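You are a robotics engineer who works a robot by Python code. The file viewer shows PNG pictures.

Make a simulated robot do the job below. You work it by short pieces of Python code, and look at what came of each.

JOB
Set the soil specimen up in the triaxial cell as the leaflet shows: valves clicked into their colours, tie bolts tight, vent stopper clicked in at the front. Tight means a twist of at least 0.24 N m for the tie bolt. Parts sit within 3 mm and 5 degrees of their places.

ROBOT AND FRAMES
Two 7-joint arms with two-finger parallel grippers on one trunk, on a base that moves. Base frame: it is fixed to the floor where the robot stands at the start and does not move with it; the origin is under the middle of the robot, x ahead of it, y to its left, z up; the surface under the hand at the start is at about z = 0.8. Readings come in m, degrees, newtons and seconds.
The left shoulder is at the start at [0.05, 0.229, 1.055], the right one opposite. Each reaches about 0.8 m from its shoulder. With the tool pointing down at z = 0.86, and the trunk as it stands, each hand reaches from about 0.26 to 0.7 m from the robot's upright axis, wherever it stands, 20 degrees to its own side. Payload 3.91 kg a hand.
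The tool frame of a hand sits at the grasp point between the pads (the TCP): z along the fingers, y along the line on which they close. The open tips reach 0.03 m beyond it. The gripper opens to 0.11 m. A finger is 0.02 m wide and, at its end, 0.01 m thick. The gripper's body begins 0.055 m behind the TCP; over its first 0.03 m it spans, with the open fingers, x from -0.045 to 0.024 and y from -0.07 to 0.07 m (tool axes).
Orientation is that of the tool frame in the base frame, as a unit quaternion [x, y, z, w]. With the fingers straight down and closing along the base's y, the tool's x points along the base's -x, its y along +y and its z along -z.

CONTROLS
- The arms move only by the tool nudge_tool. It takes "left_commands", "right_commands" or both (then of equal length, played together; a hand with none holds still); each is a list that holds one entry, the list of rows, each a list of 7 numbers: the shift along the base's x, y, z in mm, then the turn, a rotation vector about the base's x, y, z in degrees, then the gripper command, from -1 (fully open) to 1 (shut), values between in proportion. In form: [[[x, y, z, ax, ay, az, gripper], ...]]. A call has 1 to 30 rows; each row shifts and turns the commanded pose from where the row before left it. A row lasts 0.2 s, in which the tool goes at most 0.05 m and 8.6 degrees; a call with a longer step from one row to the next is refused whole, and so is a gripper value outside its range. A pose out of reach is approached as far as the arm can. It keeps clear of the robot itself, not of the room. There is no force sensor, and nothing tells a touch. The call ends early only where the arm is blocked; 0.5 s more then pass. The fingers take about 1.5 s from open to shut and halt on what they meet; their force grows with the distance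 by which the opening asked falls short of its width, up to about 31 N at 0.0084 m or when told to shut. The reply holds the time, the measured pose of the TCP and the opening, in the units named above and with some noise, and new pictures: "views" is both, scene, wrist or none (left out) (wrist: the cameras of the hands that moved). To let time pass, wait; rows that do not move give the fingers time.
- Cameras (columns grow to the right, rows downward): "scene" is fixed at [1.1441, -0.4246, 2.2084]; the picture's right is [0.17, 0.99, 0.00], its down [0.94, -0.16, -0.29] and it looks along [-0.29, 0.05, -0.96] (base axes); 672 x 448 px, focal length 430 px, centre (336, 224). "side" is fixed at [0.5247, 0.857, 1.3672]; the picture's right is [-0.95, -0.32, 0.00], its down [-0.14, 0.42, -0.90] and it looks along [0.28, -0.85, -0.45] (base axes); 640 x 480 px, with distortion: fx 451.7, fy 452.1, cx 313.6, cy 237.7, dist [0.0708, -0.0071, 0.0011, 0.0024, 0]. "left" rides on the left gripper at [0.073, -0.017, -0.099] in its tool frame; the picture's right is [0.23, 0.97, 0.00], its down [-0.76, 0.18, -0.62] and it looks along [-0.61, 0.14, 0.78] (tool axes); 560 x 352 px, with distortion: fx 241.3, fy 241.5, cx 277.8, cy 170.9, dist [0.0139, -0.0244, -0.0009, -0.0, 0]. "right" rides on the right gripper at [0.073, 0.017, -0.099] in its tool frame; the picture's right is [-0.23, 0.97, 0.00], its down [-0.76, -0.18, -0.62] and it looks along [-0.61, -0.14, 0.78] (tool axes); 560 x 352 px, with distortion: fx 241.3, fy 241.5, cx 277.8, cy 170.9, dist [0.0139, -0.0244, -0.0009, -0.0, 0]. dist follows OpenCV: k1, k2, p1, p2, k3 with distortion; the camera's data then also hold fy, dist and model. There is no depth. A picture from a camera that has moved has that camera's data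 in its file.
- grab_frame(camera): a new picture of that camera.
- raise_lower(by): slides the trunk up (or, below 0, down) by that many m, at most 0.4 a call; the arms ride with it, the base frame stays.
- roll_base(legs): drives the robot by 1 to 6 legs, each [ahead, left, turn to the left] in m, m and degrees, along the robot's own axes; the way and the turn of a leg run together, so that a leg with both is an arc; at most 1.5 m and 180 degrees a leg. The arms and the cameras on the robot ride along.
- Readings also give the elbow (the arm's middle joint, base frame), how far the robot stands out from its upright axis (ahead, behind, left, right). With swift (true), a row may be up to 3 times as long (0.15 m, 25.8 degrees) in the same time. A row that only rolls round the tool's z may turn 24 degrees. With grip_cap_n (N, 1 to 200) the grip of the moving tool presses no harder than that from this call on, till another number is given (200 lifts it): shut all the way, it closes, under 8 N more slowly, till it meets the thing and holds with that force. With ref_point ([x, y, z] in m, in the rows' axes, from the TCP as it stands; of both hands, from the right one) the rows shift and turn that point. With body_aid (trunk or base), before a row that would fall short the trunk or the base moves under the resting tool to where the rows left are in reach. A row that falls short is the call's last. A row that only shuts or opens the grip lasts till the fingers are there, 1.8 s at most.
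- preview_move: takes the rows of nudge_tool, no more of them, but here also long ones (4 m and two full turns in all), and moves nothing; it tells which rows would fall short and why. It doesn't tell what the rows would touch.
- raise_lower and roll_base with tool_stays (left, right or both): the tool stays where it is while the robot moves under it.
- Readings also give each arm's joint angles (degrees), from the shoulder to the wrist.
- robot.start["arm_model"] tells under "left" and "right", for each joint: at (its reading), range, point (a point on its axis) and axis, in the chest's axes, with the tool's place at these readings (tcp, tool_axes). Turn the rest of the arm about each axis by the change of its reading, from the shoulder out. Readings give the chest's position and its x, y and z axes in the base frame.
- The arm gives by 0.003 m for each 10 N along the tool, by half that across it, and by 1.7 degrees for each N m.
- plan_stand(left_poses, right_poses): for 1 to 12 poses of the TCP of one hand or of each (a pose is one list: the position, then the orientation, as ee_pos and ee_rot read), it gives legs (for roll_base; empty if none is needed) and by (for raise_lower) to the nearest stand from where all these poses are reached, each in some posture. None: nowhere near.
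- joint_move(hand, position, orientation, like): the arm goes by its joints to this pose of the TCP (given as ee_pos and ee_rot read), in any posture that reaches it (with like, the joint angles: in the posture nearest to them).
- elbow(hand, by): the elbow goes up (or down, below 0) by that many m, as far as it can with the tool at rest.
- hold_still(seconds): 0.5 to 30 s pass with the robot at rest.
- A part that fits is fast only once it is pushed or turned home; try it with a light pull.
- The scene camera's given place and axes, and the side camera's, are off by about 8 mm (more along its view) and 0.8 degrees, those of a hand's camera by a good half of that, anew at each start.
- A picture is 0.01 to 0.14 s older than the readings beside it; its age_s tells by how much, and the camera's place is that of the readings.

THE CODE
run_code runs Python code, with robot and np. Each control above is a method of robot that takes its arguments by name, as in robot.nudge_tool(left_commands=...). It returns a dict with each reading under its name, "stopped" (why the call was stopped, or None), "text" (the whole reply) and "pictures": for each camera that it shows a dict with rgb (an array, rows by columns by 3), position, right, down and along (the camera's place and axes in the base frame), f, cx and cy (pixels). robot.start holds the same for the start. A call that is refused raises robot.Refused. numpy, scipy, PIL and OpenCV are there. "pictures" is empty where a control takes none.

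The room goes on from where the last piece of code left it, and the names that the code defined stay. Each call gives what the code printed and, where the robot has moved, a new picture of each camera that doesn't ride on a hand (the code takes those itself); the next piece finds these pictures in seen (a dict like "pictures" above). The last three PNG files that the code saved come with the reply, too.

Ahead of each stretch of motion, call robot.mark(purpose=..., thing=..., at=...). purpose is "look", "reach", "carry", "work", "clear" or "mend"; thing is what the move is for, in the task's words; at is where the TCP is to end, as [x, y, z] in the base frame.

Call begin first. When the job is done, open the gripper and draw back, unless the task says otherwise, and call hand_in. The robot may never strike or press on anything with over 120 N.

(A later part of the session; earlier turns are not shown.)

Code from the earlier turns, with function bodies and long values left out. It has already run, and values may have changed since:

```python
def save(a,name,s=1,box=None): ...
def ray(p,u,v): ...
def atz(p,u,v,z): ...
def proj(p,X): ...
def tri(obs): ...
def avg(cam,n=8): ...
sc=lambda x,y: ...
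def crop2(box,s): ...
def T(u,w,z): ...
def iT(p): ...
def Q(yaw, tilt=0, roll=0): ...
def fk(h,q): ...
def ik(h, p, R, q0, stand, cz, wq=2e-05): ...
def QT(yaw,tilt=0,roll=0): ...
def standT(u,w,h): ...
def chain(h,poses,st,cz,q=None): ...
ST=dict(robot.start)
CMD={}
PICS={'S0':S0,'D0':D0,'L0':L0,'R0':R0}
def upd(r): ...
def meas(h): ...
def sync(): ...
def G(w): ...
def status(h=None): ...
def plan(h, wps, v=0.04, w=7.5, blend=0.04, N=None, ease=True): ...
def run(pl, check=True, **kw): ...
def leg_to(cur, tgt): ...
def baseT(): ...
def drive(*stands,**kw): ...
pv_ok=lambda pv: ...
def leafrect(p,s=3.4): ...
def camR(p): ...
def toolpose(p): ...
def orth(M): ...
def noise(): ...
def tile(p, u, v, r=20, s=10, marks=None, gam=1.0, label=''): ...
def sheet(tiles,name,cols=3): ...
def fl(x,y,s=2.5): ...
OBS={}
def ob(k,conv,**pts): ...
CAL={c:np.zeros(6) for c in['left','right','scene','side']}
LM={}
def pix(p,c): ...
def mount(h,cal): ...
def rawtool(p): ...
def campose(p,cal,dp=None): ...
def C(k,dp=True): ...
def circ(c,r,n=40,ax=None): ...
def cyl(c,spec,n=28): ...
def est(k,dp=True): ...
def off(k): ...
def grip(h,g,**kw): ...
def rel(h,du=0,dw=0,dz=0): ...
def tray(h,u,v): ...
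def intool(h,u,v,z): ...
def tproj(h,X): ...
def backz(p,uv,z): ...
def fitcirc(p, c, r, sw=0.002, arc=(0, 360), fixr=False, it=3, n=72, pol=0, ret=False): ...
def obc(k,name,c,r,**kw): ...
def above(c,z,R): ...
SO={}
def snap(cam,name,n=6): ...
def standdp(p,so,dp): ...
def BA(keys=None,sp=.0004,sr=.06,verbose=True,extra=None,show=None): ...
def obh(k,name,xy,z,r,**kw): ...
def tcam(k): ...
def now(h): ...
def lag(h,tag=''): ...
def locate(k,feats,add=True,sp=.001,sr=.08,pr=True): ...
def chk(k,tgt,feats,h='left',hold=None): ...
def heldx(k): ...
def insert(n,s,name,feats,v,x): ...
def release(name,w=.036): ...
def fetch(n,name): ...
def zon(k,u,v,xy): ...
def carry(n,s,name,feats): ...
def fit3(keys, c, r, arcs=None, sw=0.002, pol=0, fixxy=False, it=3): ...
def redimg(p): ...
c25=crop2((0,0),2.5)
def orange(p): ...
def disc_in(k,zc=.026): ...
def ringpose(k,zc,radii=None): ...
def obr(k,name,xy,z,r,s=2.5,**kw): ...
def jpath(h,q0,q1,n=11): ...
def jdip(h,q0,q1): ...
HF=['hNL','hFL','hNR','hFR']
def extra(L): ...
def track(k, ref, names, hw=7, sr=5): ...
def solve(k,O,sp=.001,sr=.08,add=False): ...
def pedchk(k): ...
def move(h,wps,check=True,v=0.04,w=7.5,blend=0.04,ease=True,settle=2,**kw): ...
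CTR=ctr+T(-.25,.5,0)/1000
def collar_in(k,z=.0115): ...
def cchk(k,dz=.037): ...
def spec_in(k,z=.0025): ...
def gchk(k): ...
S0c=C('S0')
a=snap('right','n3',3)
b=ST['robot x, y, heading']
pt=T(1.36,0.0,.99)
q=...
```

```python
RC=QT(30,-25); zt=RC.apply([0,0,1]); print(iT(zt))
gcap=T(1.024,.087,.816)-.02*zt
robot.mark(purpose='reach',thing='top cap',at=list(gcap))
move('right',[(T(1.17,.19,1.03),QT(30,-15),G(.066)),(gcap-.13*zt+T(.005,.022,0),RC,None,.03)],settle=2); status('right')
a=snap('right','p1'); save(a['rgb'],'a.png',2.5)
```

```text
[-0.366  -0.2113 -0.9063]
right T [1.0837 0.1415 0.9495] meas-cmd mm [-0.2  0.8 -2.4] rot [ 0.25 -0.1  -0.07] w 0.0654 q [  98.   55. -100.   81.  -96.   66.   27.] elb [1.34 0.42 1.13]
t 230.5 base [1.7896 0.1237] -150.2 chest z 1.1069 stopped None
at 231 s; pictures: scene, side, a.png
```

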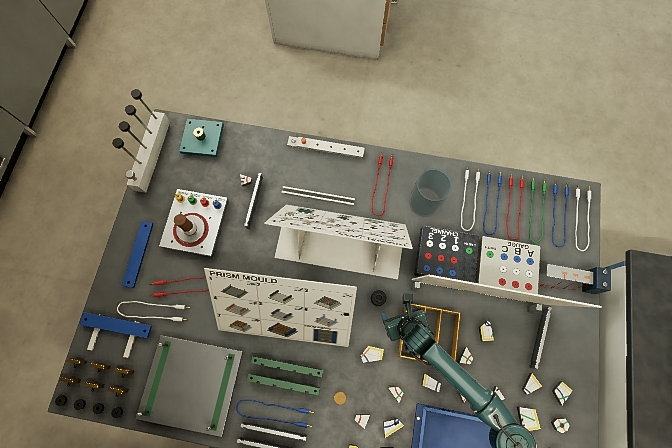

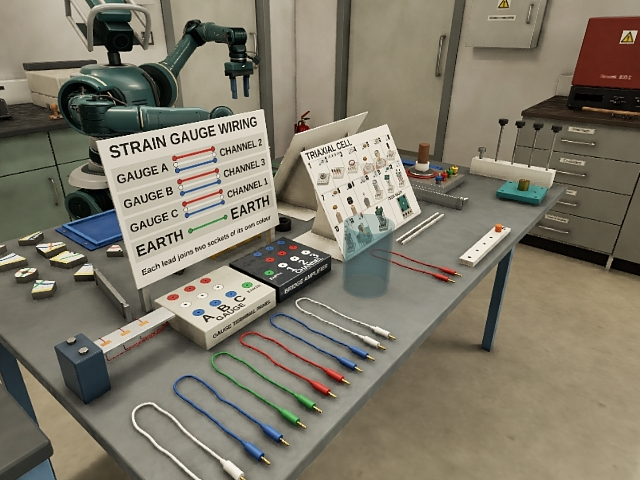

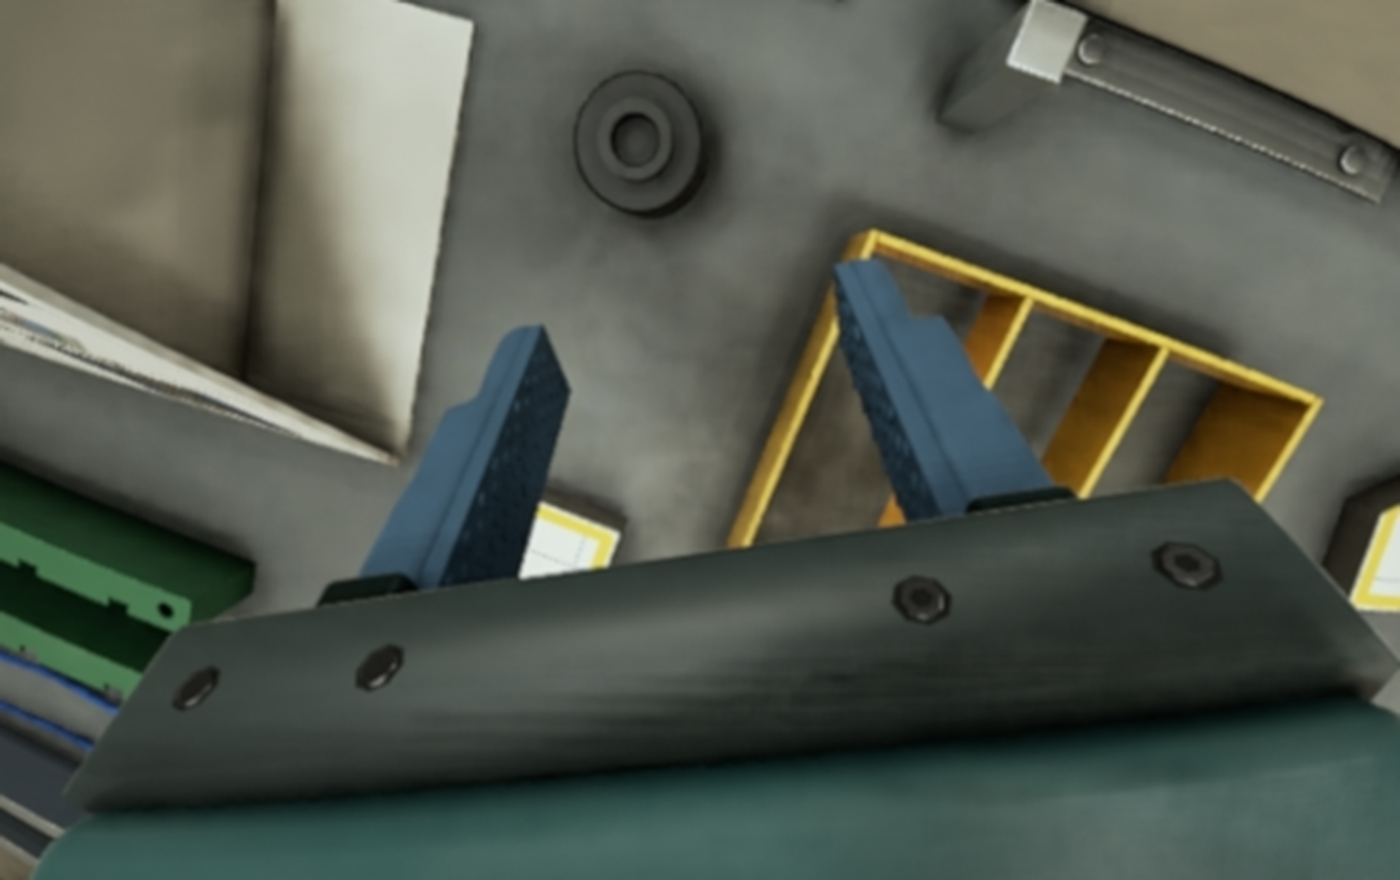

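```python
c0=atz(C('p1'),*c25(637,142),.826)
c,r,q=fitcirc(C('p1'),c0,.024,sw=.003); print(iT(c),r,q)
cb_,rb,q=fitcirc(C('p1'),atz(C('p1'),*c25(633,139),.831),.0125,sw=.002); print(iT(cb_),rb,q)
print('pm corner',iT(atz(C('p1'),*c25(398,463),.802)),'base corner',iT(atz(C('p1'),*c25(473,20),.803)),'frame',iT(atz(C('p1'),*c25(872,231),.84)))
gcap=np.r_[c[:2],.816]-.02*zt-off('p1')
move('right',[(gcap-.045*zt+T(0,.004,0),None,None)],v=.025,settle=2); status('right')
a=snap('right','p2'); save(a['rgb'],'a.png',2.5)
capc,capr=fit3(['p1','p2'],c,r,sw=.002); bossc,bossr=fit3(['p1','p2'],cb_,rb,sw=.0015)
sheet([tile(PICS[k],*proj(C(k),capc)[0],r=50,s=6,gam=.6,marks=proj(C(k),np.vstack([circ(capc,capr),circ(bossc,bossr),circ([*capc[:2],.8],capr)]))) for k in('p1','p2')],'b.png')
```

```text
[1.0245 0.0863 0.826 ] 0.023774797937339418 (0.13, 50)
[1.0238 0.0867 0.831 ] 0.013546357477632168 (0.1, 65)
pm corner [1.1922 0.0125 0.802 ] base corner [0.9984 0.0057 0.803 ] frame [1.0275 0.1777 0.84  ]
right T [1.0511 0.1042 0.8745] meas-cmd mm [ 1.1 -0.3 -2. ] rot [ 0.17 -0.13  0.07] w 0.0654 q [  91.   45. -103.   66.  -95.   56.   24.] elb [1.32 0.36 1.1 ]
t 232.0 base [1.7896 0.1237] -150.2 chest z 1.1042 stopped None
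[1.0243 0.0862 0.8257] r 23.78 med 0.18 100 144
[1.0238 0.0869 0.8318] r 13.59 med 0.10 126 144
at 232 s; pictures: scene, side, a.png, b.png
```

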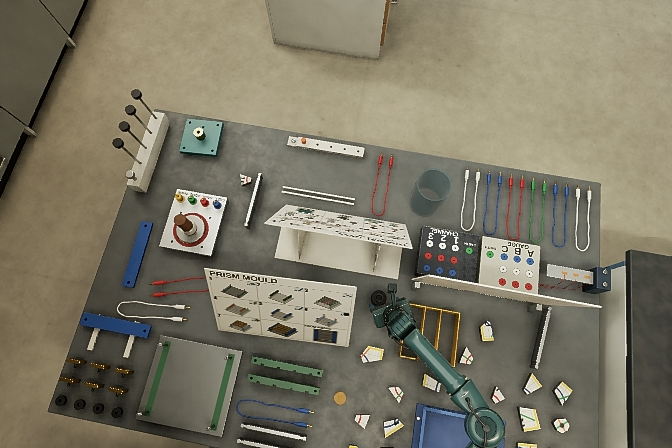

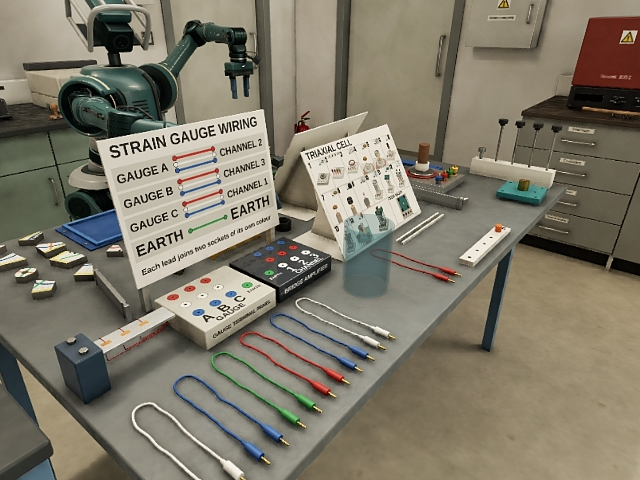

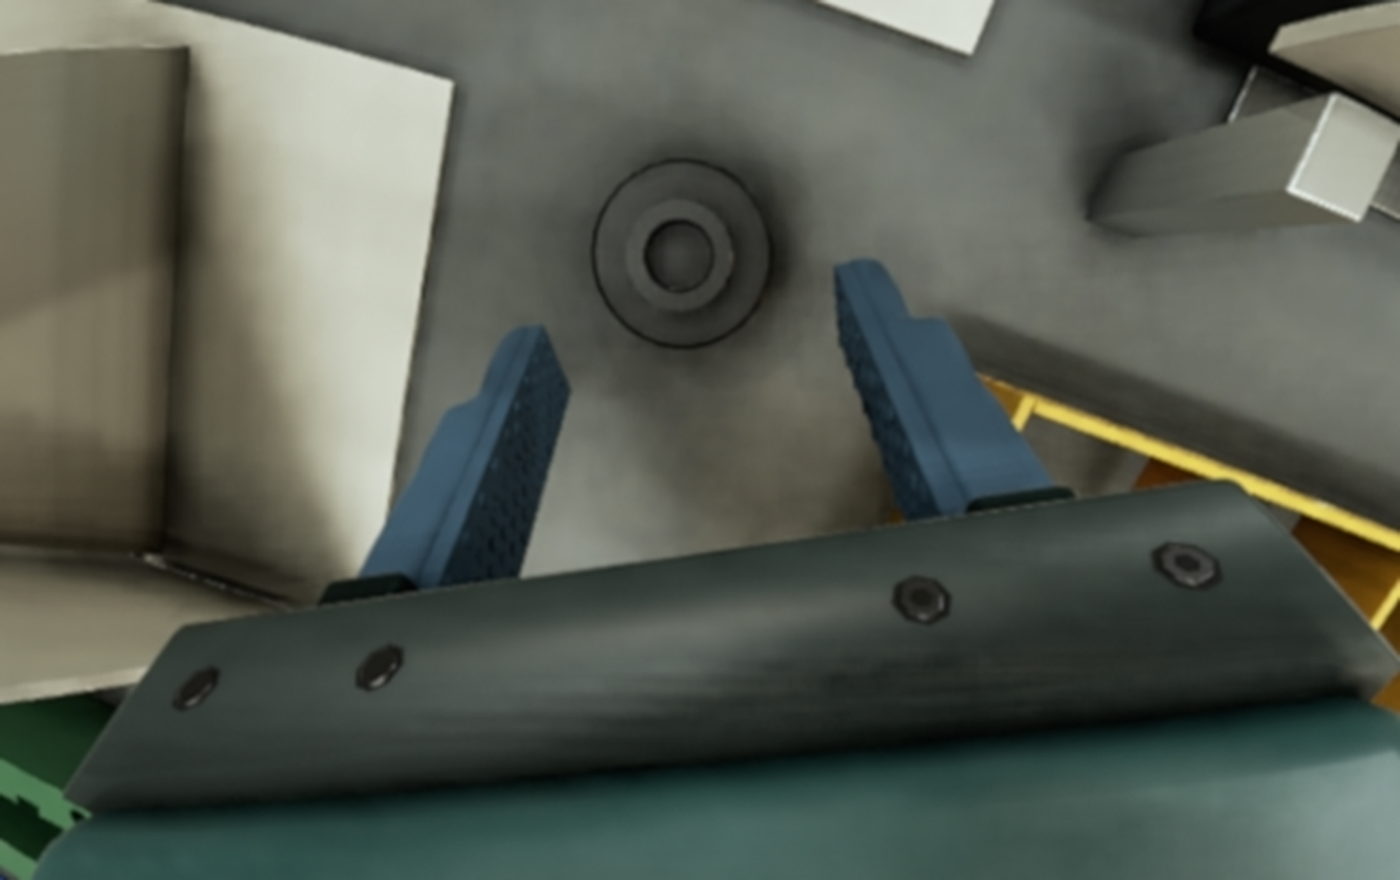

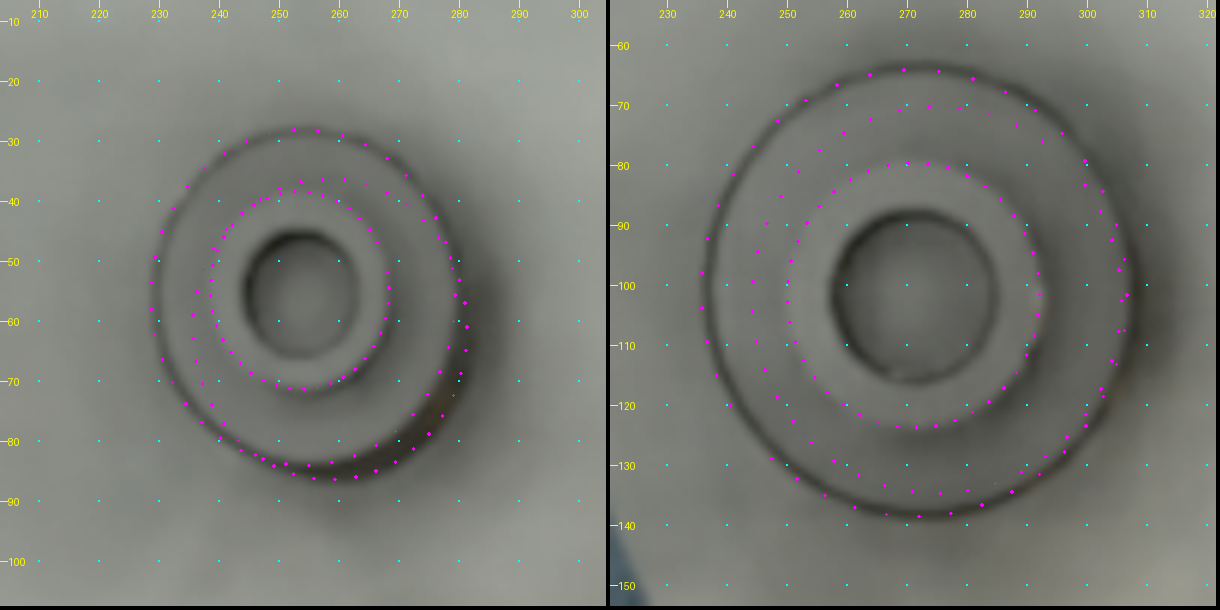

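```python
cxy=(capc+bossc)/2
g=np.r_[cxy[:2],.8165]-.02*zt-off('p2')
move('right',[(g-.01*zt,None,G(.062),.018),(g,None,None,.008)],settle=2); status('right')
snap('right','p3')
grip('right',1.,grip_cap_n=20); snap('right','p4')
def cap_in(k,ref=None):
    # cap's top circles in a level frame fixed to the tool (axes as at the grasp)
    p=dict(PICS[k]); m,M=mount('right',CAL['right']); Rg=RG.as_matrix(); p.update(position=Rg@m,right=Rg@M[:,0],down=Rg@M[:,1],along=Rg@M[:,2])
    c0=.02*zt; c0[2]=CAPZ
    c1,r1,q1=fitcirc(p,c0+[0,0,.006],.0136,sw=.002); c2,r2,q2=fitcirc(p,c1,.0093,sw=.0012,pol=1)
    print(k,'boss',(iT(c1)*1000).round(2),round(r1*1000,2),q1,'seat',(iT(c2)*1000).round(2),round(r2*1000,2),q2,ST['right_gripper_width']); return c1,c2
RG=est('p3')[1]; CAPZ=.8257-est('p3')[0][2]; print('tool rot err',iT((RG*RC.inv()).as_rotvec(degrees=True)),CAPZ)
cap_in('p3');cap_in('p4')
robot.mark(purpose='carry',thing='top cap',at=list(CTR+[0,0,.14]))
move('right',[(rel('right',3,3,20),None,None,.01),(g-.075*zt+T(0,.015,0),None,None,.02)],settle=1); snap('right','p5'); cap_in('p5')
sheet([tile(PICS[k],274,135,r=65,s=4,gam=.6) for k in('p3','p4','p5')],'a.png')
```

```text
right T [1.0309 0.0911 0.8335] meas-cmd mm [-0.8 -0.5 -1.7] rot [ 0.17 -0.13  0.07] w 0.0623 q [  85.   38. -102.   54.  -93.   52.   19.] elb [1.32 0.32 1.08]
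t 233.5 base [1.7896 0.1237] -150.2 chest z 1.1042 stopped None
width 0.0477 None
tool rot err [ 0.2152 -0.052  -0.0555] -0.0076424417815526
p3 boss [-6.13 -3.67 -1.64] 13.54 (0.06, 68) seat [-6.38 -3.68 -1.64] 8.99 (0.06, 56) 0.0477
p4 boss [-6.21 -3.45 -1.64] 13.52 (0.05, 70) seat [-6.51 -3.5  -1.64] 8.98 (0.08, 60) 0.0477
p5 boss [-6.2  -3.42 -1.64] 13.53 (0.06, 71) seat [-6.86 -3.5  -1.64] 8.7 (0.13, 55) 0.0477
at 237 s; pictures: scene, side, a.png
```

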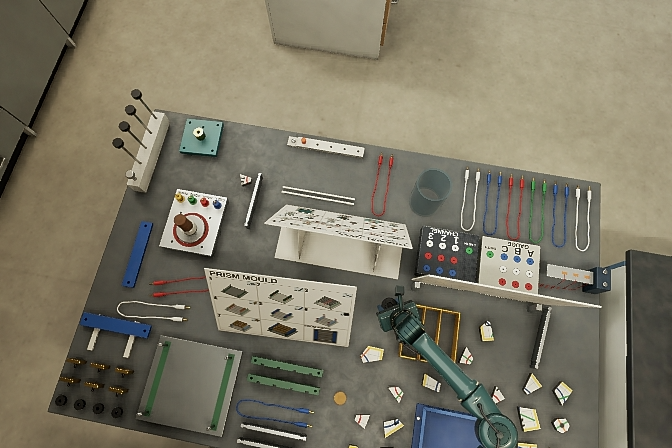

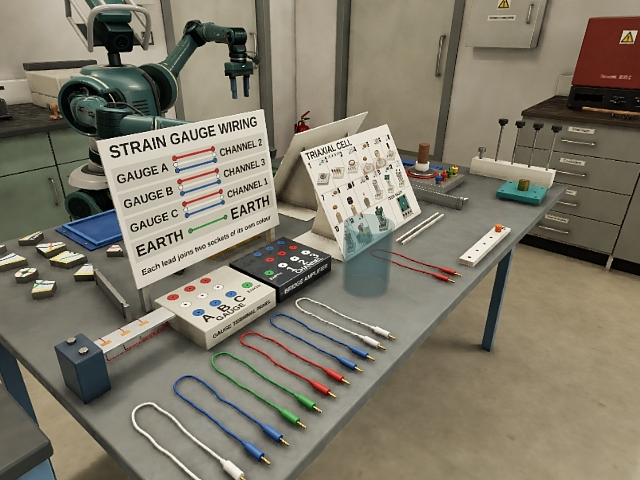

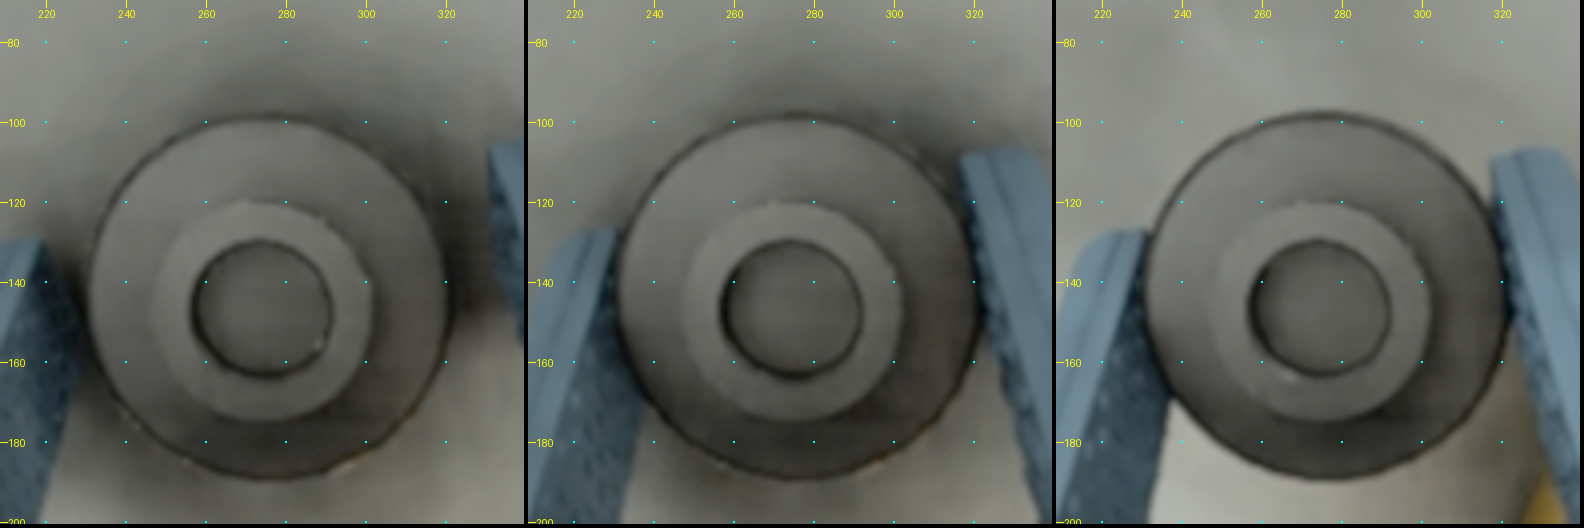

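```python
move('right',[(T(1.11,.17,.97),None,None,.035),(T(1.27,.27,1.07),None,None)],settle=0); status('right')
robot.mark(purpose='reach',thing='second porous disc',at=list(T(1.346,.016,.83)))
b=ST['robot x, y, heading']; done=False
for pt,j3 in[(T(1.36,0.0,.97),-95),(T(1.40,-.05,.98),-95),(T(1.45,-.12,1.0),-95)]:
    q,e,pts=ik('left',pt,QT(300),np.array([100,0,j3,70,-85,95,-20.]),b,ST['chest position'][2]); print(q.round(),e,jdip('left',ST['left_joint angles'],q))
    try:
        r=upd(robot.joint_move(hand='left',position=list(pt),orientation=list(QT(300).as_quat()),like=list(q))); CMD['left']=(pt,QT(300)); done=True; break
    except robot.Refused as ex: print(ex)
status()
if done: a=snap('left','q1'); save(a['rgb'],'a.png',2)
```

```text
right T [1.2699 0.2694 1.0683] meas-cmd mm [-0.1 -0.6 -1.7] rot [ 0.17 -0.13  0.07] w 0.0477 q [118.  89. -88. 124. -87.  94.  35.] elb [1.46 0.55 1.11]
t 239.1 base [1.7896 0.1237] -150.2 chest z 1.1028 stopped None
[ 99.  -5. -90.  73. -81.  91. -12.] 1.5998342878719148e-06 (np.float64(0.03274706912321412), np.float64(0.17344592001624887))
it found no way there; nothing moved
[100.   7. -90.  88. -80.  92.  -9.] 4.4544454583758095e-06 (np.float64(0.020207924206876005), np.float64(0.14637573011456587))
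it found no way there; nothing moved
[102.  23. -89. 101. -78.  94. -11.] 6.530221608480272e-06 (np.float64(0.016448628345946542), np.float64(0.12267249991806416))
it found no way there; nothing moved
left T [ 1.5935 -0.3007  1.0996] meas-cmd mm [-0.2 -0.6 -0.3] rot [ 0.   -0.   -0.11] w 0.0533 q [-22. 129.  41. 111. -52.  88.  13.] elb [ 1.89 -0.35  1.29]
right T [1.2699 0.2694 1.0683] meas-cmd mm [-0.1 -0.6 -1.7] rot [ 0.17 -0.13  0.07] w 0.0477 q [118.  89. -88. 124. -87.  94.  35.] elb [1.46 0.55 1.11]
t 239.1 base [1.7896 0.1237] -150.2 chest z 1.1028 stopped None
at 239 s; pictures: scene, side
```

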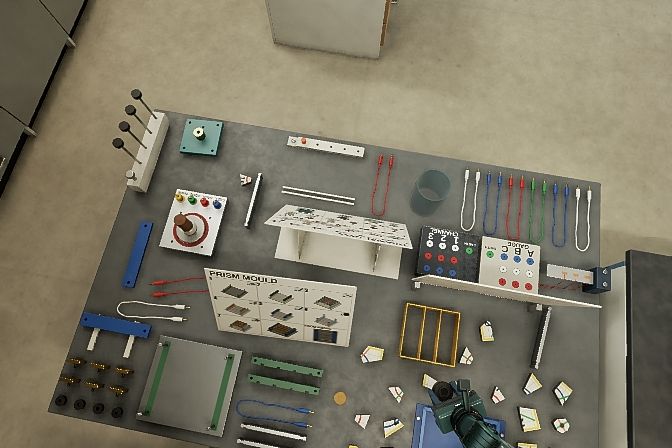

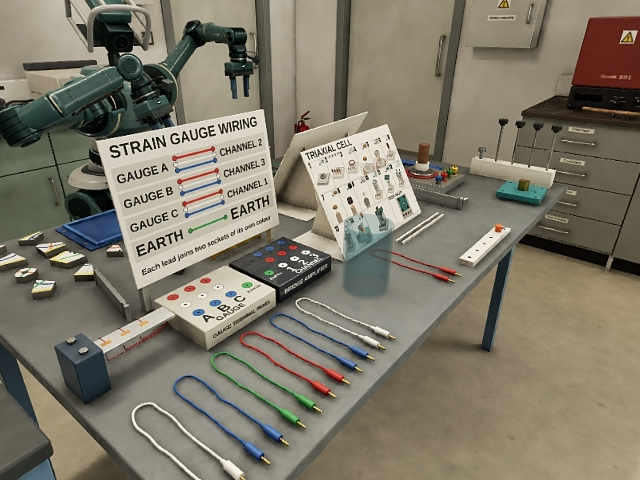

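```python
wp=[(T(1.45,-.12,1.0),QT(330),None),(T(1.346,.016,.90),QT(310),None)]
move('left',wp,check='only')
done=False
for pt,yaw in[(T(1.55,-.23,1.06),350),(T(1.593,-.30,1.08),0)]:
  for j3 in(-70,-100):
    q,e,pts=ik('left',pt,QT(yaw),np.array([110,60,j3,110,-70,105,10.]),b,ST['chest position'][2]); print(q.round(),round(e,4),np.round(jdip('left',ST['left_joint angles'],q),3),iT(pts[3]).round(2))
    try:
        r=upd(robot.joint_move(hand='left',position=list(pt),orientation=list(QT(yaw).as_quat()),like=list(q))); CMD['left']=(pt,QT(yaw)); done=True; break
    except robot.Refused as ex: print(ex)
  if done: break
status('left')
```

```text
left hand would fall short: row 6, 7, 8, 9, 10, 11, 12, 13 (row 6: joint 1, 2 at its end (1 is at the shoulder); short by 0.014 m and 2.0 degrees; another posture of the arm reaches the last pose; with body_aid the robot looks for a place from which the rows are in reach)
[105.  49. -79. 114. -71. 106.  29.] 0.0 [0.03  0.096] [ 1.79 -0.4   1.16]
left T [ 1.55   -0.2292  1.0611] meas-cmd mm [-0.   0.8  1.1] rot [0.1  0.12 0.08] w 0.0533 q [104.  49. -78. 115. -72. 106.  29.] elb [ 1.78 -0.39  1.16]
t 243.8 base [1.7896 0.1237] -150.2 chest z 1.1073 stopped None
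at 244 s; pictures: scene, side
```

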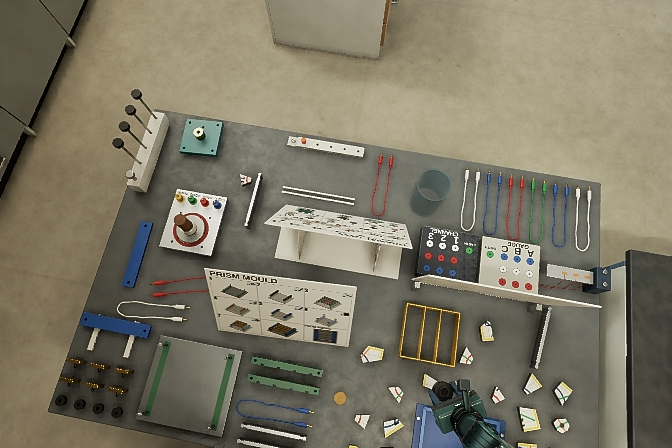

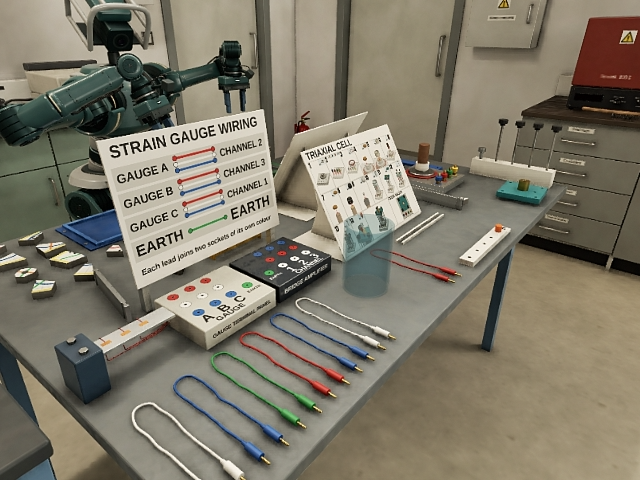

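```python
move('left',[(T(1.38,-.02,.94),QT(335),G(.05)),(T(1.346,.016,.875),QT(330),None,.025)],settle=2); status('left')
a=snap('left','q1'); c,r,q=fitcirc(orange(C('q1')),T(1.346,.016,.8048),.0186,sw=.005,pol=-1,it=4); print(iT(c),r,q,iT(off('q1')))
save(a['rgb'],'a.png',2)
```

```text
left T [1.3451 0.0164 0.8762] meas-cmd mm [-0.9  0.4  1.2] rot [-0.02 -0.23 -0.21] w 0.0504 q [ 88.  -9. -96.  69. -90.  84.  18.] elb [ 1.56 -0.19  1.09]
t 246.8 base [1.7896 0.1237] -150.2 chest z 1.1051 stopped None
[1.3458 0.0159 0.8048] 0.018531351820451618 (0.1, 56) [ 0.0007  0.0001 -0.0001]
at 247 s; pictures: scene, side, a.png
```

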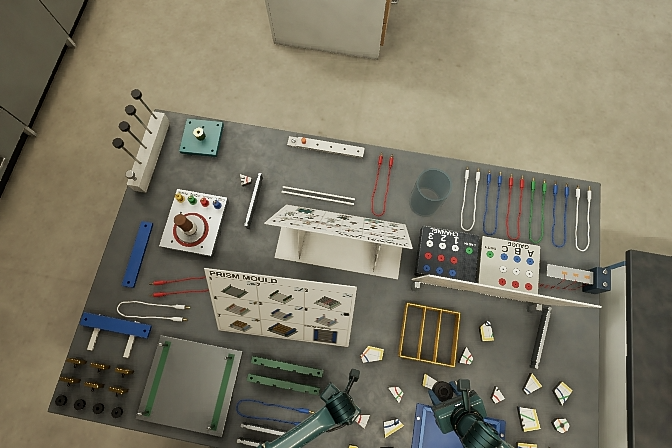

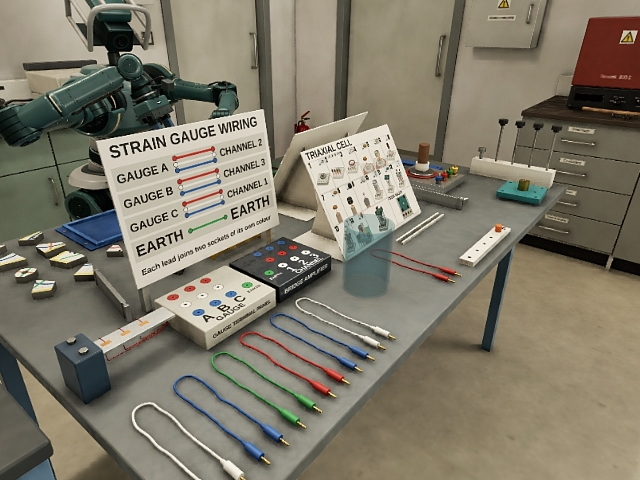

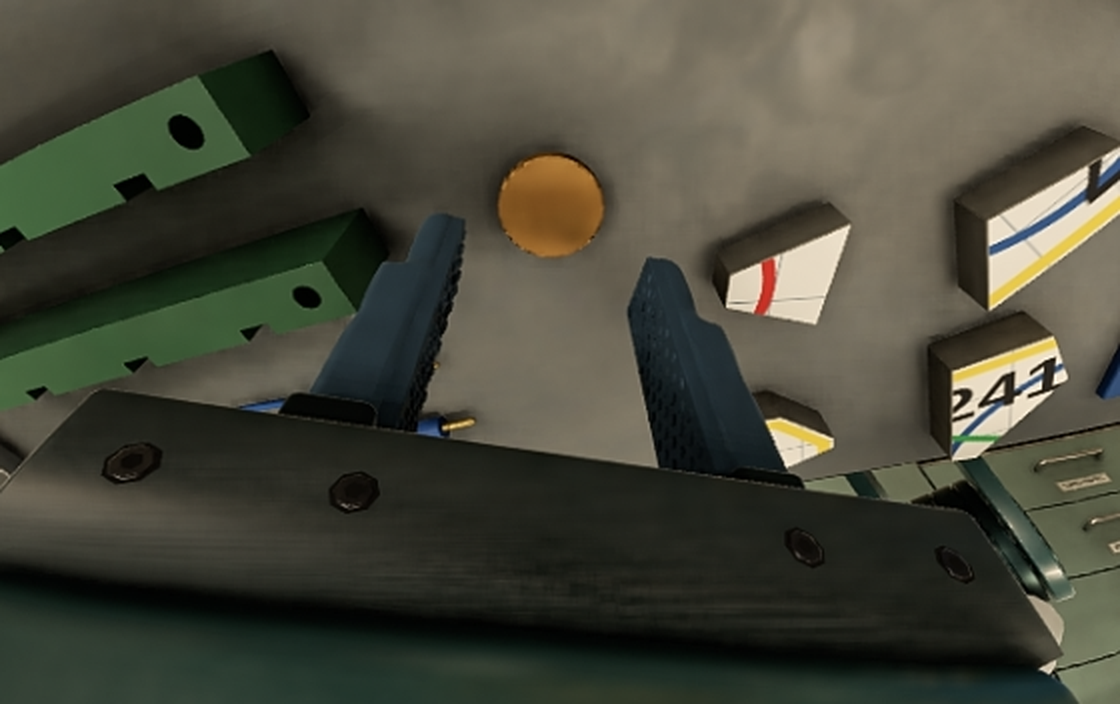

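```python
g=np.r_[c[:2],.8295]-off('q1')
move('left',[(g+[0,0,.01],None,G(.047),.015),(g,None,None,.005)],settle=2); lag('left'); snap('left','q2'); disc_in('q2')
grip('left',1.,grip_cap_n=9); snap('left','q3'); disc_in('q3')
robot.mark(purpose='carry',thing='second porous disc',at=list(CTR+[0,0,.143]))
move('left',[(rel('left',dz=13),None,None,.005),(rel('left',dz=60),None,None,.018)],settle=1); snap('left','q4'); disc_in('q4'); status('left')
sheet([tile(PICS[k],275,135,r=45,s=5,gam=.7) for k in('q2','q3','q4')],'a.png')
```

```text
z 0.8298 lag [ 0.99 -0.06  0.24] rot [ 0.01 -0.1  -0.17] w 0.0468
q2 disc in tool [ 0.47  1.04 26.  ] 18.47 (0.14, 54) w 0.0468
width 0.0367 None
q3 disc in tool [ 0.47 -0.03 26.  ] 18.44 (0.13, 51) w 0.0367
q4 disc in tool [ 1.28 -0.68 26.  ] 18.96 (0.3, 33) w 0.0366
left T [1.3469 0.0173 0.8893] meas-cmd mm [ 1.8  1.5 -0.3] rot [ 0.    0.   -0.21] w 0.0366 q [ 90.  -9. -95.  70. -89.  86.  18.] elb [ 1.56 -0.2   1.1 ]
t 251.6 base [1.7896 0.1237] -150.2 chest z 1.1051 stopped None
at 252 s; pictures: scene, side, a.png
```

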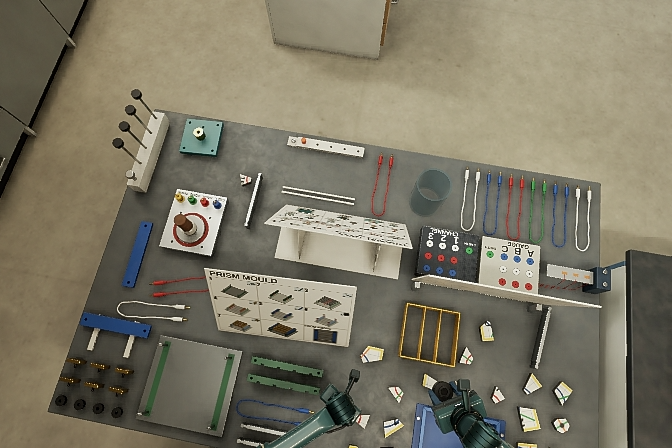

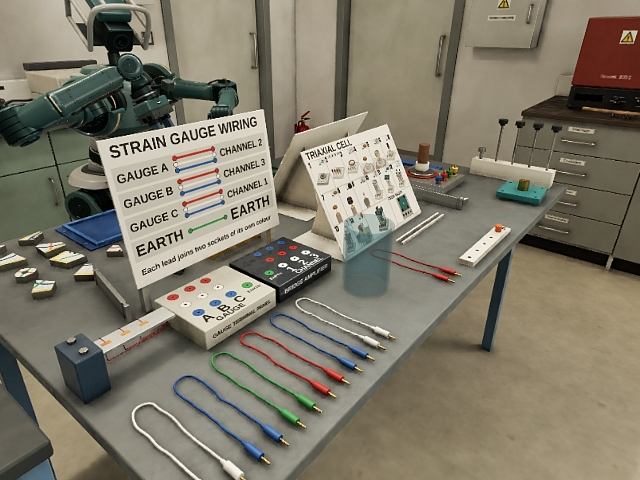

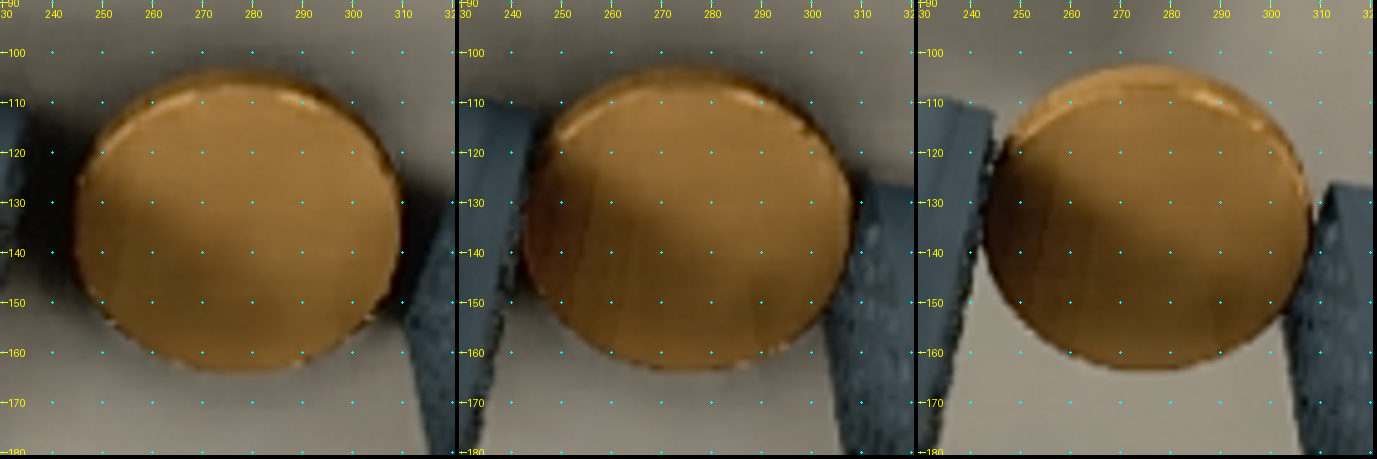

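```python
move('left',[(T(1.37,-.03,.97),None,None,.03),(T(1.464,-.213,1.07),QT(330),None)],v=.035,settle=0); status('left')
assert ST['left_gripper_width']>.035
robot.mark(purpose='carry',thing='second porous disc and top cap',at=list(CTR+[0,0,.143]))
drive((1.86,-.45,180),(1.88,-.97,165),(1.45,-1.24,100)); status()
drive((.98,-1.105,90)); STAND=11; status()
a=snap('left','r1'); save(a['rgb'],'a.png',2); snap('right','p6'); cap_in('p6')
```

```text
left T [ 1.4649 -0.2132  1.0682] meas-cmd mm [ 0.9 -0.2 -1.8] rot [ 0.1  -0.12 -0.21] w 0.0366 q [109.  34. -87.  96. -72. 102.   4.] elb [ 1.71 -0.36  1.19]
t 254.3 base [1.7896 0.1237] -150.2 chest z 1.1025 stopped None
left T [ 1.2261 -0.8064  1.0696] meas-cmd mm [0. 0. 0.] rot [0. 0. 0.] w 0.0366 q [109.  34. -87.  96. -72. 102.   4.] elb [ 1.   -0.99  1.19]
right T [ 1.7457 -0.7889  1.0687] meas-cmd mm [0. 0. 0.] rot [0. 0. 0.] w 0.0477 q [117.  89. -88. 124. -87.  94.  35.] elb [ 1.95 -1.06  1.11]
t 269.1 base [ 1.4297 -1.2238] 99.7 chest z 1.1042 stopped None
left T [ 0.8441 -0.6593  1.0692] meas-cmd mm [0. 0. 0.] rot [0. 0. 0.] w 0.0366 q [109.  34. -87.  96. -72. 102.   4.] elb [ 0.59 -0.8   1.19]
right T [ 1.3587 -0.7306  1.0705] meas-cmd mm [0. 0. 0.] rot [0. 0. 0.] w 0.0477 q [117.  89. -88. 124. -87.  94.  35.] elb [ 1.51 -1.03  1.12]
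t 273.6 base [ 0.9765 -1.1061] 90.0 chest z 1.1041 stopped None
p6 boss [-6.25 -3.49 -1.64] 13.55 (0.06, 69) seat [-6.72 -3.75 -1.64] 8.59 (0.11, 56) 0.0477
at 274 s; pictures: scene, side, a.png
```

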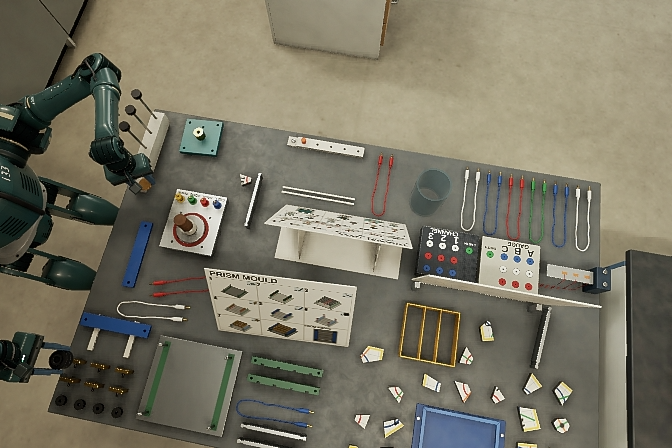

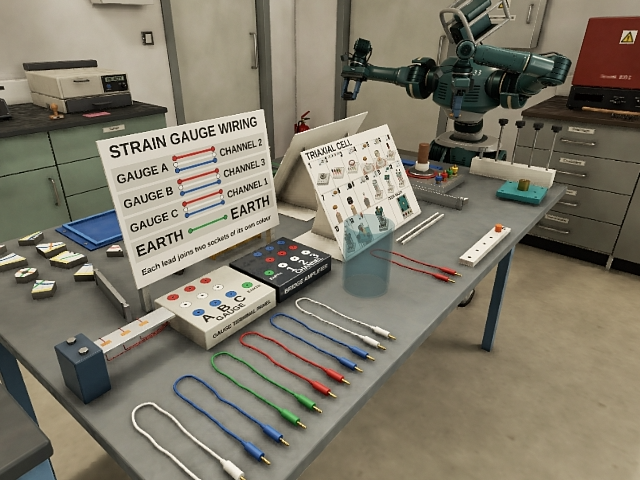

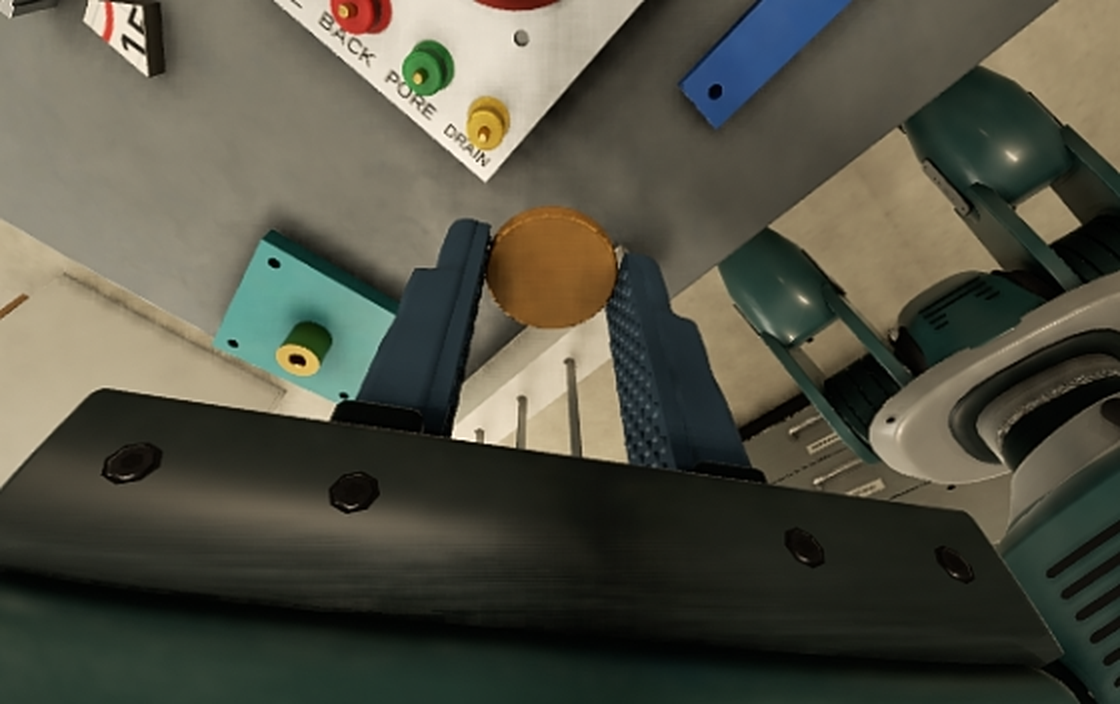

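```python
c2x=crop2((0,0),2)
ob('r1',c2x,vY=(483,137),vG=(418,80),vR=(342,12),bNR=(485,182),hNR=(521,38),boss=(298,359),pFL=(274,263),pNL=(233,343))
BA(sp=.0007,extra=extra,verbose=False,show=['r1']); ctr=np.mean([LM[n] for n in HF],0); CTR=ctr+T(-.25,.5,0)/1000; print(SO[11],iT(off('r1')))
g=CTR+[0,0,.112+.0303+.015]-off('r1')
robot.mark(purpose='carry',thing='second porous disc',at=list(CTR+[0,0,.1423]))
move('left',[(g+T(-.012,-.015,.035),QT(205),None,.03),(g,None,None,.015)],settle=3); status('left')
a=snap('left','r2'); save(a['rgb'],'a.png',2.5)
```

```text
R0 rms 0.41 (array([0.8, 0.1, 0.5]), array([ 0.01, -0.04, -0.02])) [('yel', [1.3, 0.8])]
c1 rms 0.73 (array([-0.6, -0.2, -0.6]), array([ 0.  ,  0.02, -0.03])) [('spec', [2.5, 0.0])]
r1 rms 0.31 (array([-0. , -0.1, -0.4]), array([-0.02, -0.  , -0.02])) []
[-0.0014 -0.0012 -0.0026] [-0.0003  0.0002  0.0008]
left T [ 0.9071 -0.5702  0.9846] meas-cmd mm [-1.1  1.  -0. ] rot [-0.02 -0.26  0.03] w 0.0366 q [ 99.  18. -91.  73. -82.  94. -10.] elb [ 0.67 -0.76  1.15]
t 275.9 base [ 0.9762 -1.106 ] 90.0 chest z 1.1041 stopped None
at 276 s; pictures: scene, side, a.png
```

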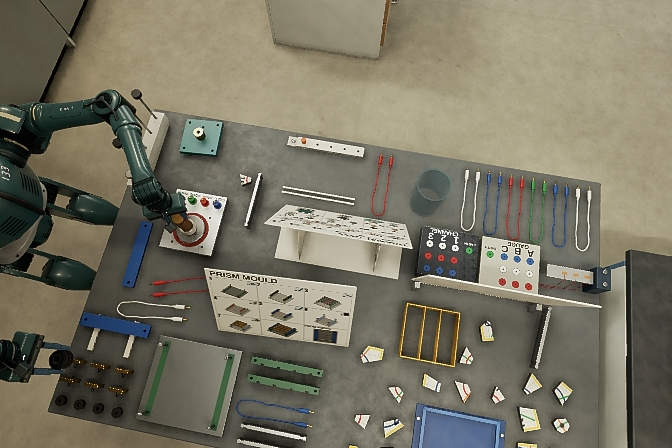

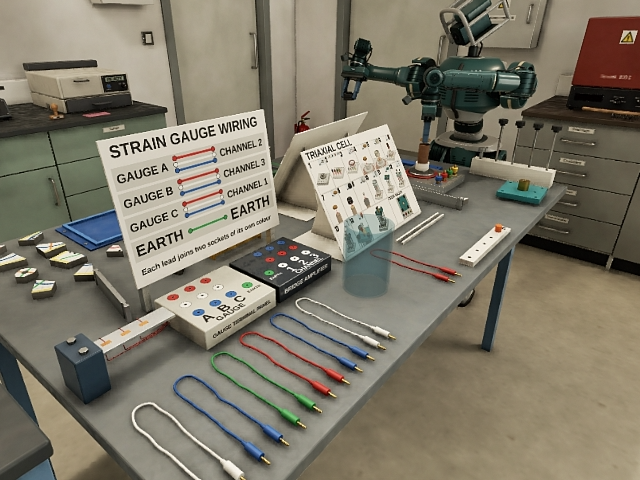

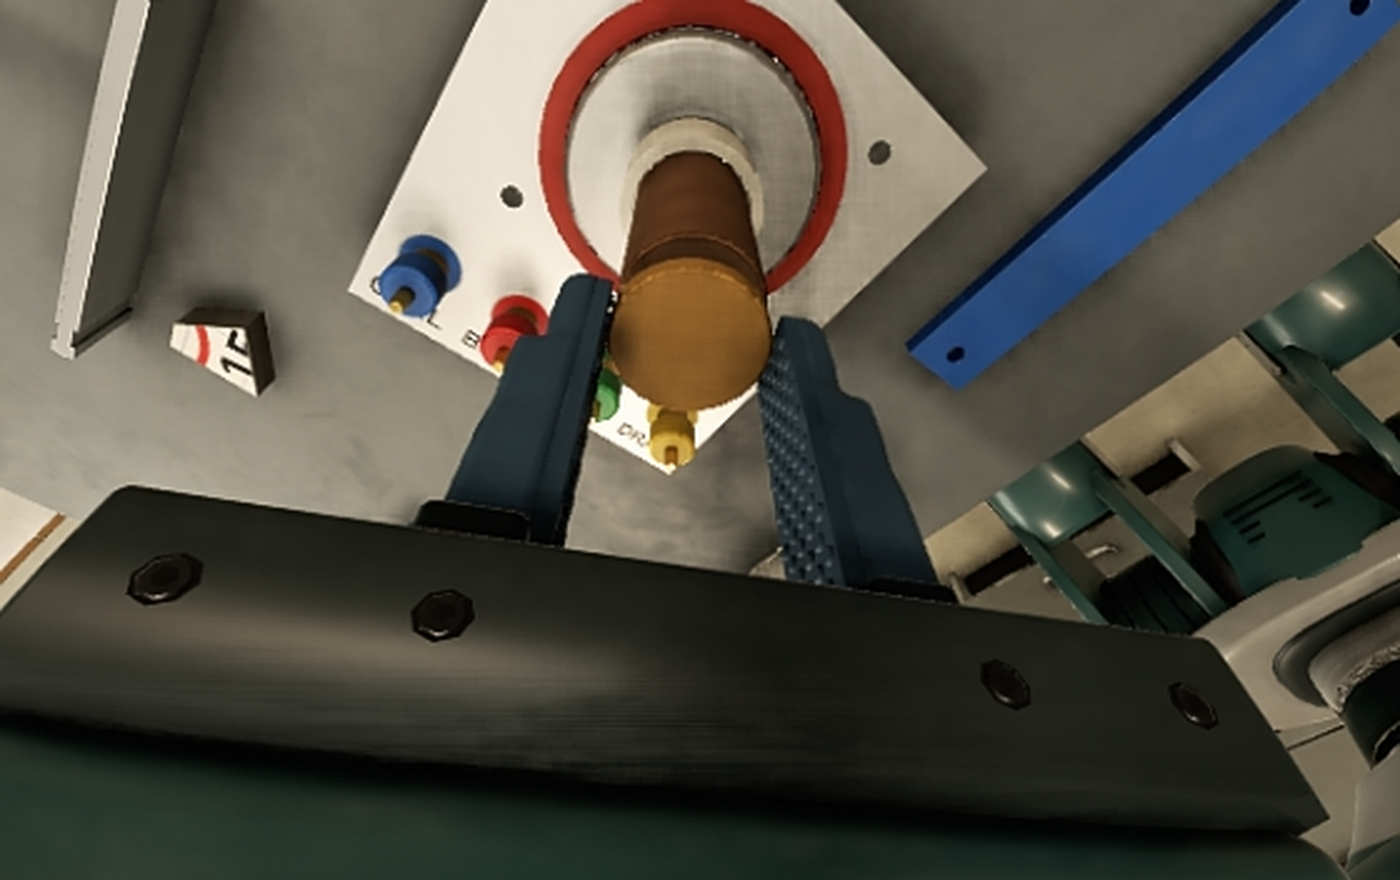

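```python
obr('r2','hNL',(511,197),.8282,.0042); obr('r2','hFR',(879,152),.8282,.0042)
ob('r2',c25,vB=(397,305),shA=(261,395),bNL=(348,291),bFR=(987,168))
ob('r1',c2x,shA=(149,76))
solve('g8',track('g8','g4',['vY','vG','vR','vB','hNR','bNR'],hw=5),add=True)
obr('g8','hNL',(616,246),.8282,.0042,s=2); ob('g8',c2x,bNR=(890,4))
BA(sp=.0007,extra=extra,verbose=False,show=['r2','g8']); ctr=np.mean([LM[n] for n in HF],0); CTR=ctr+T(-.25,.5,0)/1000
t,R=est('r2'); print('axis in tool',R.inv().apply(CTR+[0,0,.112]-t)*1000,iT(off('r2')))
st_,sr=fit3(['g8','r2'],CTR+[0,0,.112],.0187,arcs=[(0,360),(-35,85)],sw=.0015); print(iT(st_-CTR)*1000,R.inv().apply(st_-t)*1000)
disc_in('r2')
sheet([tile(PICS['r2'],276,120,r=50,s=10,gam=.8,marks=np.vstack([proj(C('r2'),circ(st_,.0187)),tproj('left',circ([.00047,0,.026],.01845))]))],'a.png')
```

```text
r2 hNL [ 0.857  -0.5195  0.8282] r 4.34 (0.09, 70)
r2 hFR [ 0.9594 -0.6245  0.8282] r 4.31 (0.08, 69)
g8 ['vY', 'vG', 'vR', 'hNR'] dp [-0.9  -0.4  -0.42] res 0.15 true-cmd [-2.45 -0.17 -0.24]
g8 hNL [ 0.8554 -0.5194  0.8282] r 4.16 (0.08, 67)
R0 rms 0.41 (array([0.8, 0. , 0.5]), array([ 0.01, -0.04, -0.02])) [('yel', [1.3, 0.8])]
c1 rms 0.74 (array([-0.7, -0.3, -0.6]), array([ 0.01,  0.04, -0.02])) [('spec', [2.5, 0.1])]
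r2 rms 0.27 (array([0.1, 0.2, 1.2]), array([0.03, 0.02, 0.01])) []
g8 rms 0.48 (array([-0.3, -0.3, -0.1]), array([ 0.  , -0.02,  0.01])) [('bNR', [-1.2, -0.4])]
axis in tool [-0.0356  0.1407 45.3478] [-0.0005  0.0001  0.001 ]
[ 0.9076 -0.5718  0.942 ] r 18.80 med 0.12 107 138
[ -0.1297  -0.6029 113.7948] [-0.4071  0.6311 43.5525]
r2 disc in tool [ 1.5 -0.5 26. ] 19.05 (0.17, 45) w 0.0366
at 276 s; pictures: a.png
```

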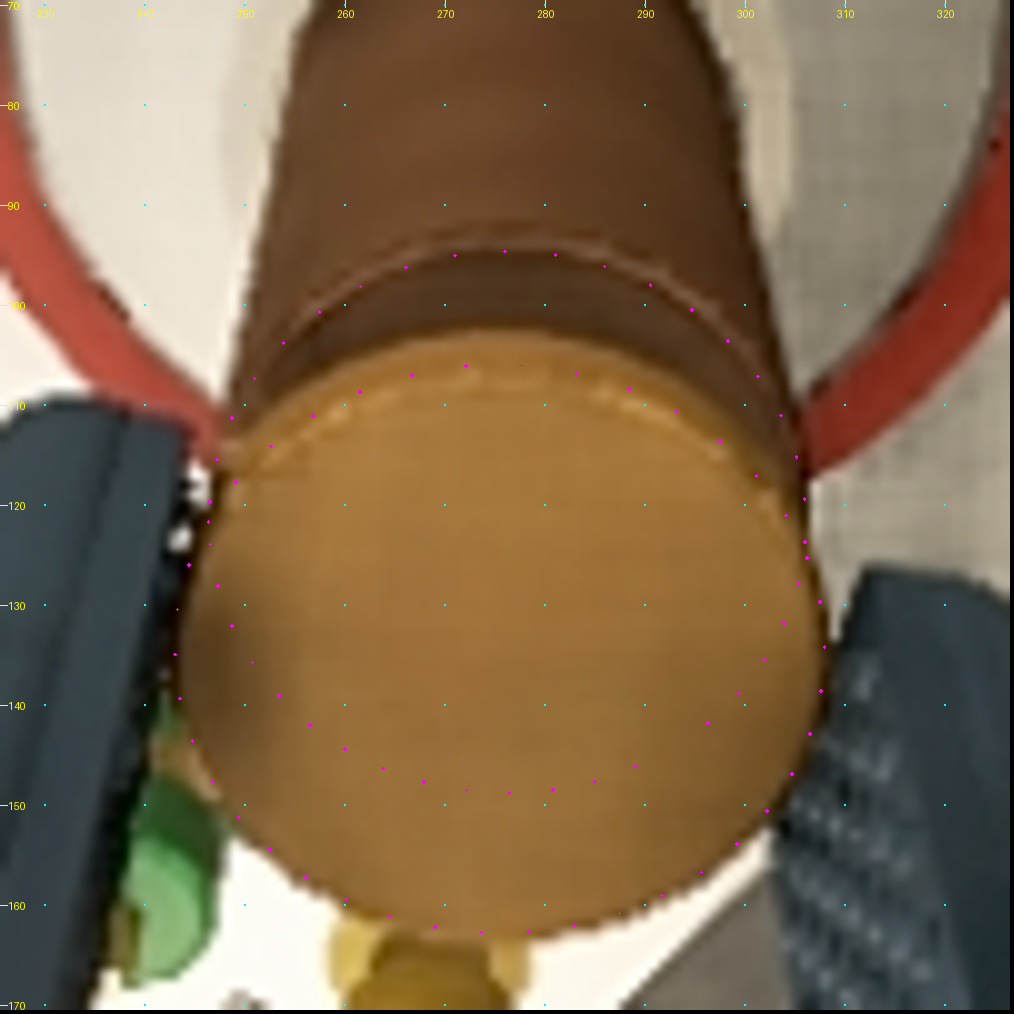

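```python
d=R.apply([-.00055,.0005,0]); d[2]=0
move('left',[(CMD['left'][0]+d-[0,0,.009],None,None,.005),(CMD['left'][0]+d-[0,0,.0132],None,None,.002)],ease=False,settle=3)
RL=['hNL','hFR','vB','bNL','bFR']
LM['bNL']=atz(C('r2'),*OBS['r2']['bNL'],CTR[2]); LM['bFR']=atz(C('r2'),*OBS['r2']['bFR'],CTR[2])
snap('left','r3'); t,R=solve('r3',track('r3','r2',RL,hw=9)); print(R.inv().apply(np.r_[st_[:2],CTR[2]+.113]-t)*1000)
sheet([tile(PICS['r3'],276,125,r=50,s=10,gam=.8)],'a.png')
```

```text
r3 ['hNL', 'hFR', 'vB', 'bNL', 'bFR'] dp [-0.88 -0.06  0.66] res 0.52 true-cmd [-1.56  1.05  1.43]
[ 0.6832  1.3496 31.6059]
at 277 s; pictures: scene, side, a.png
```

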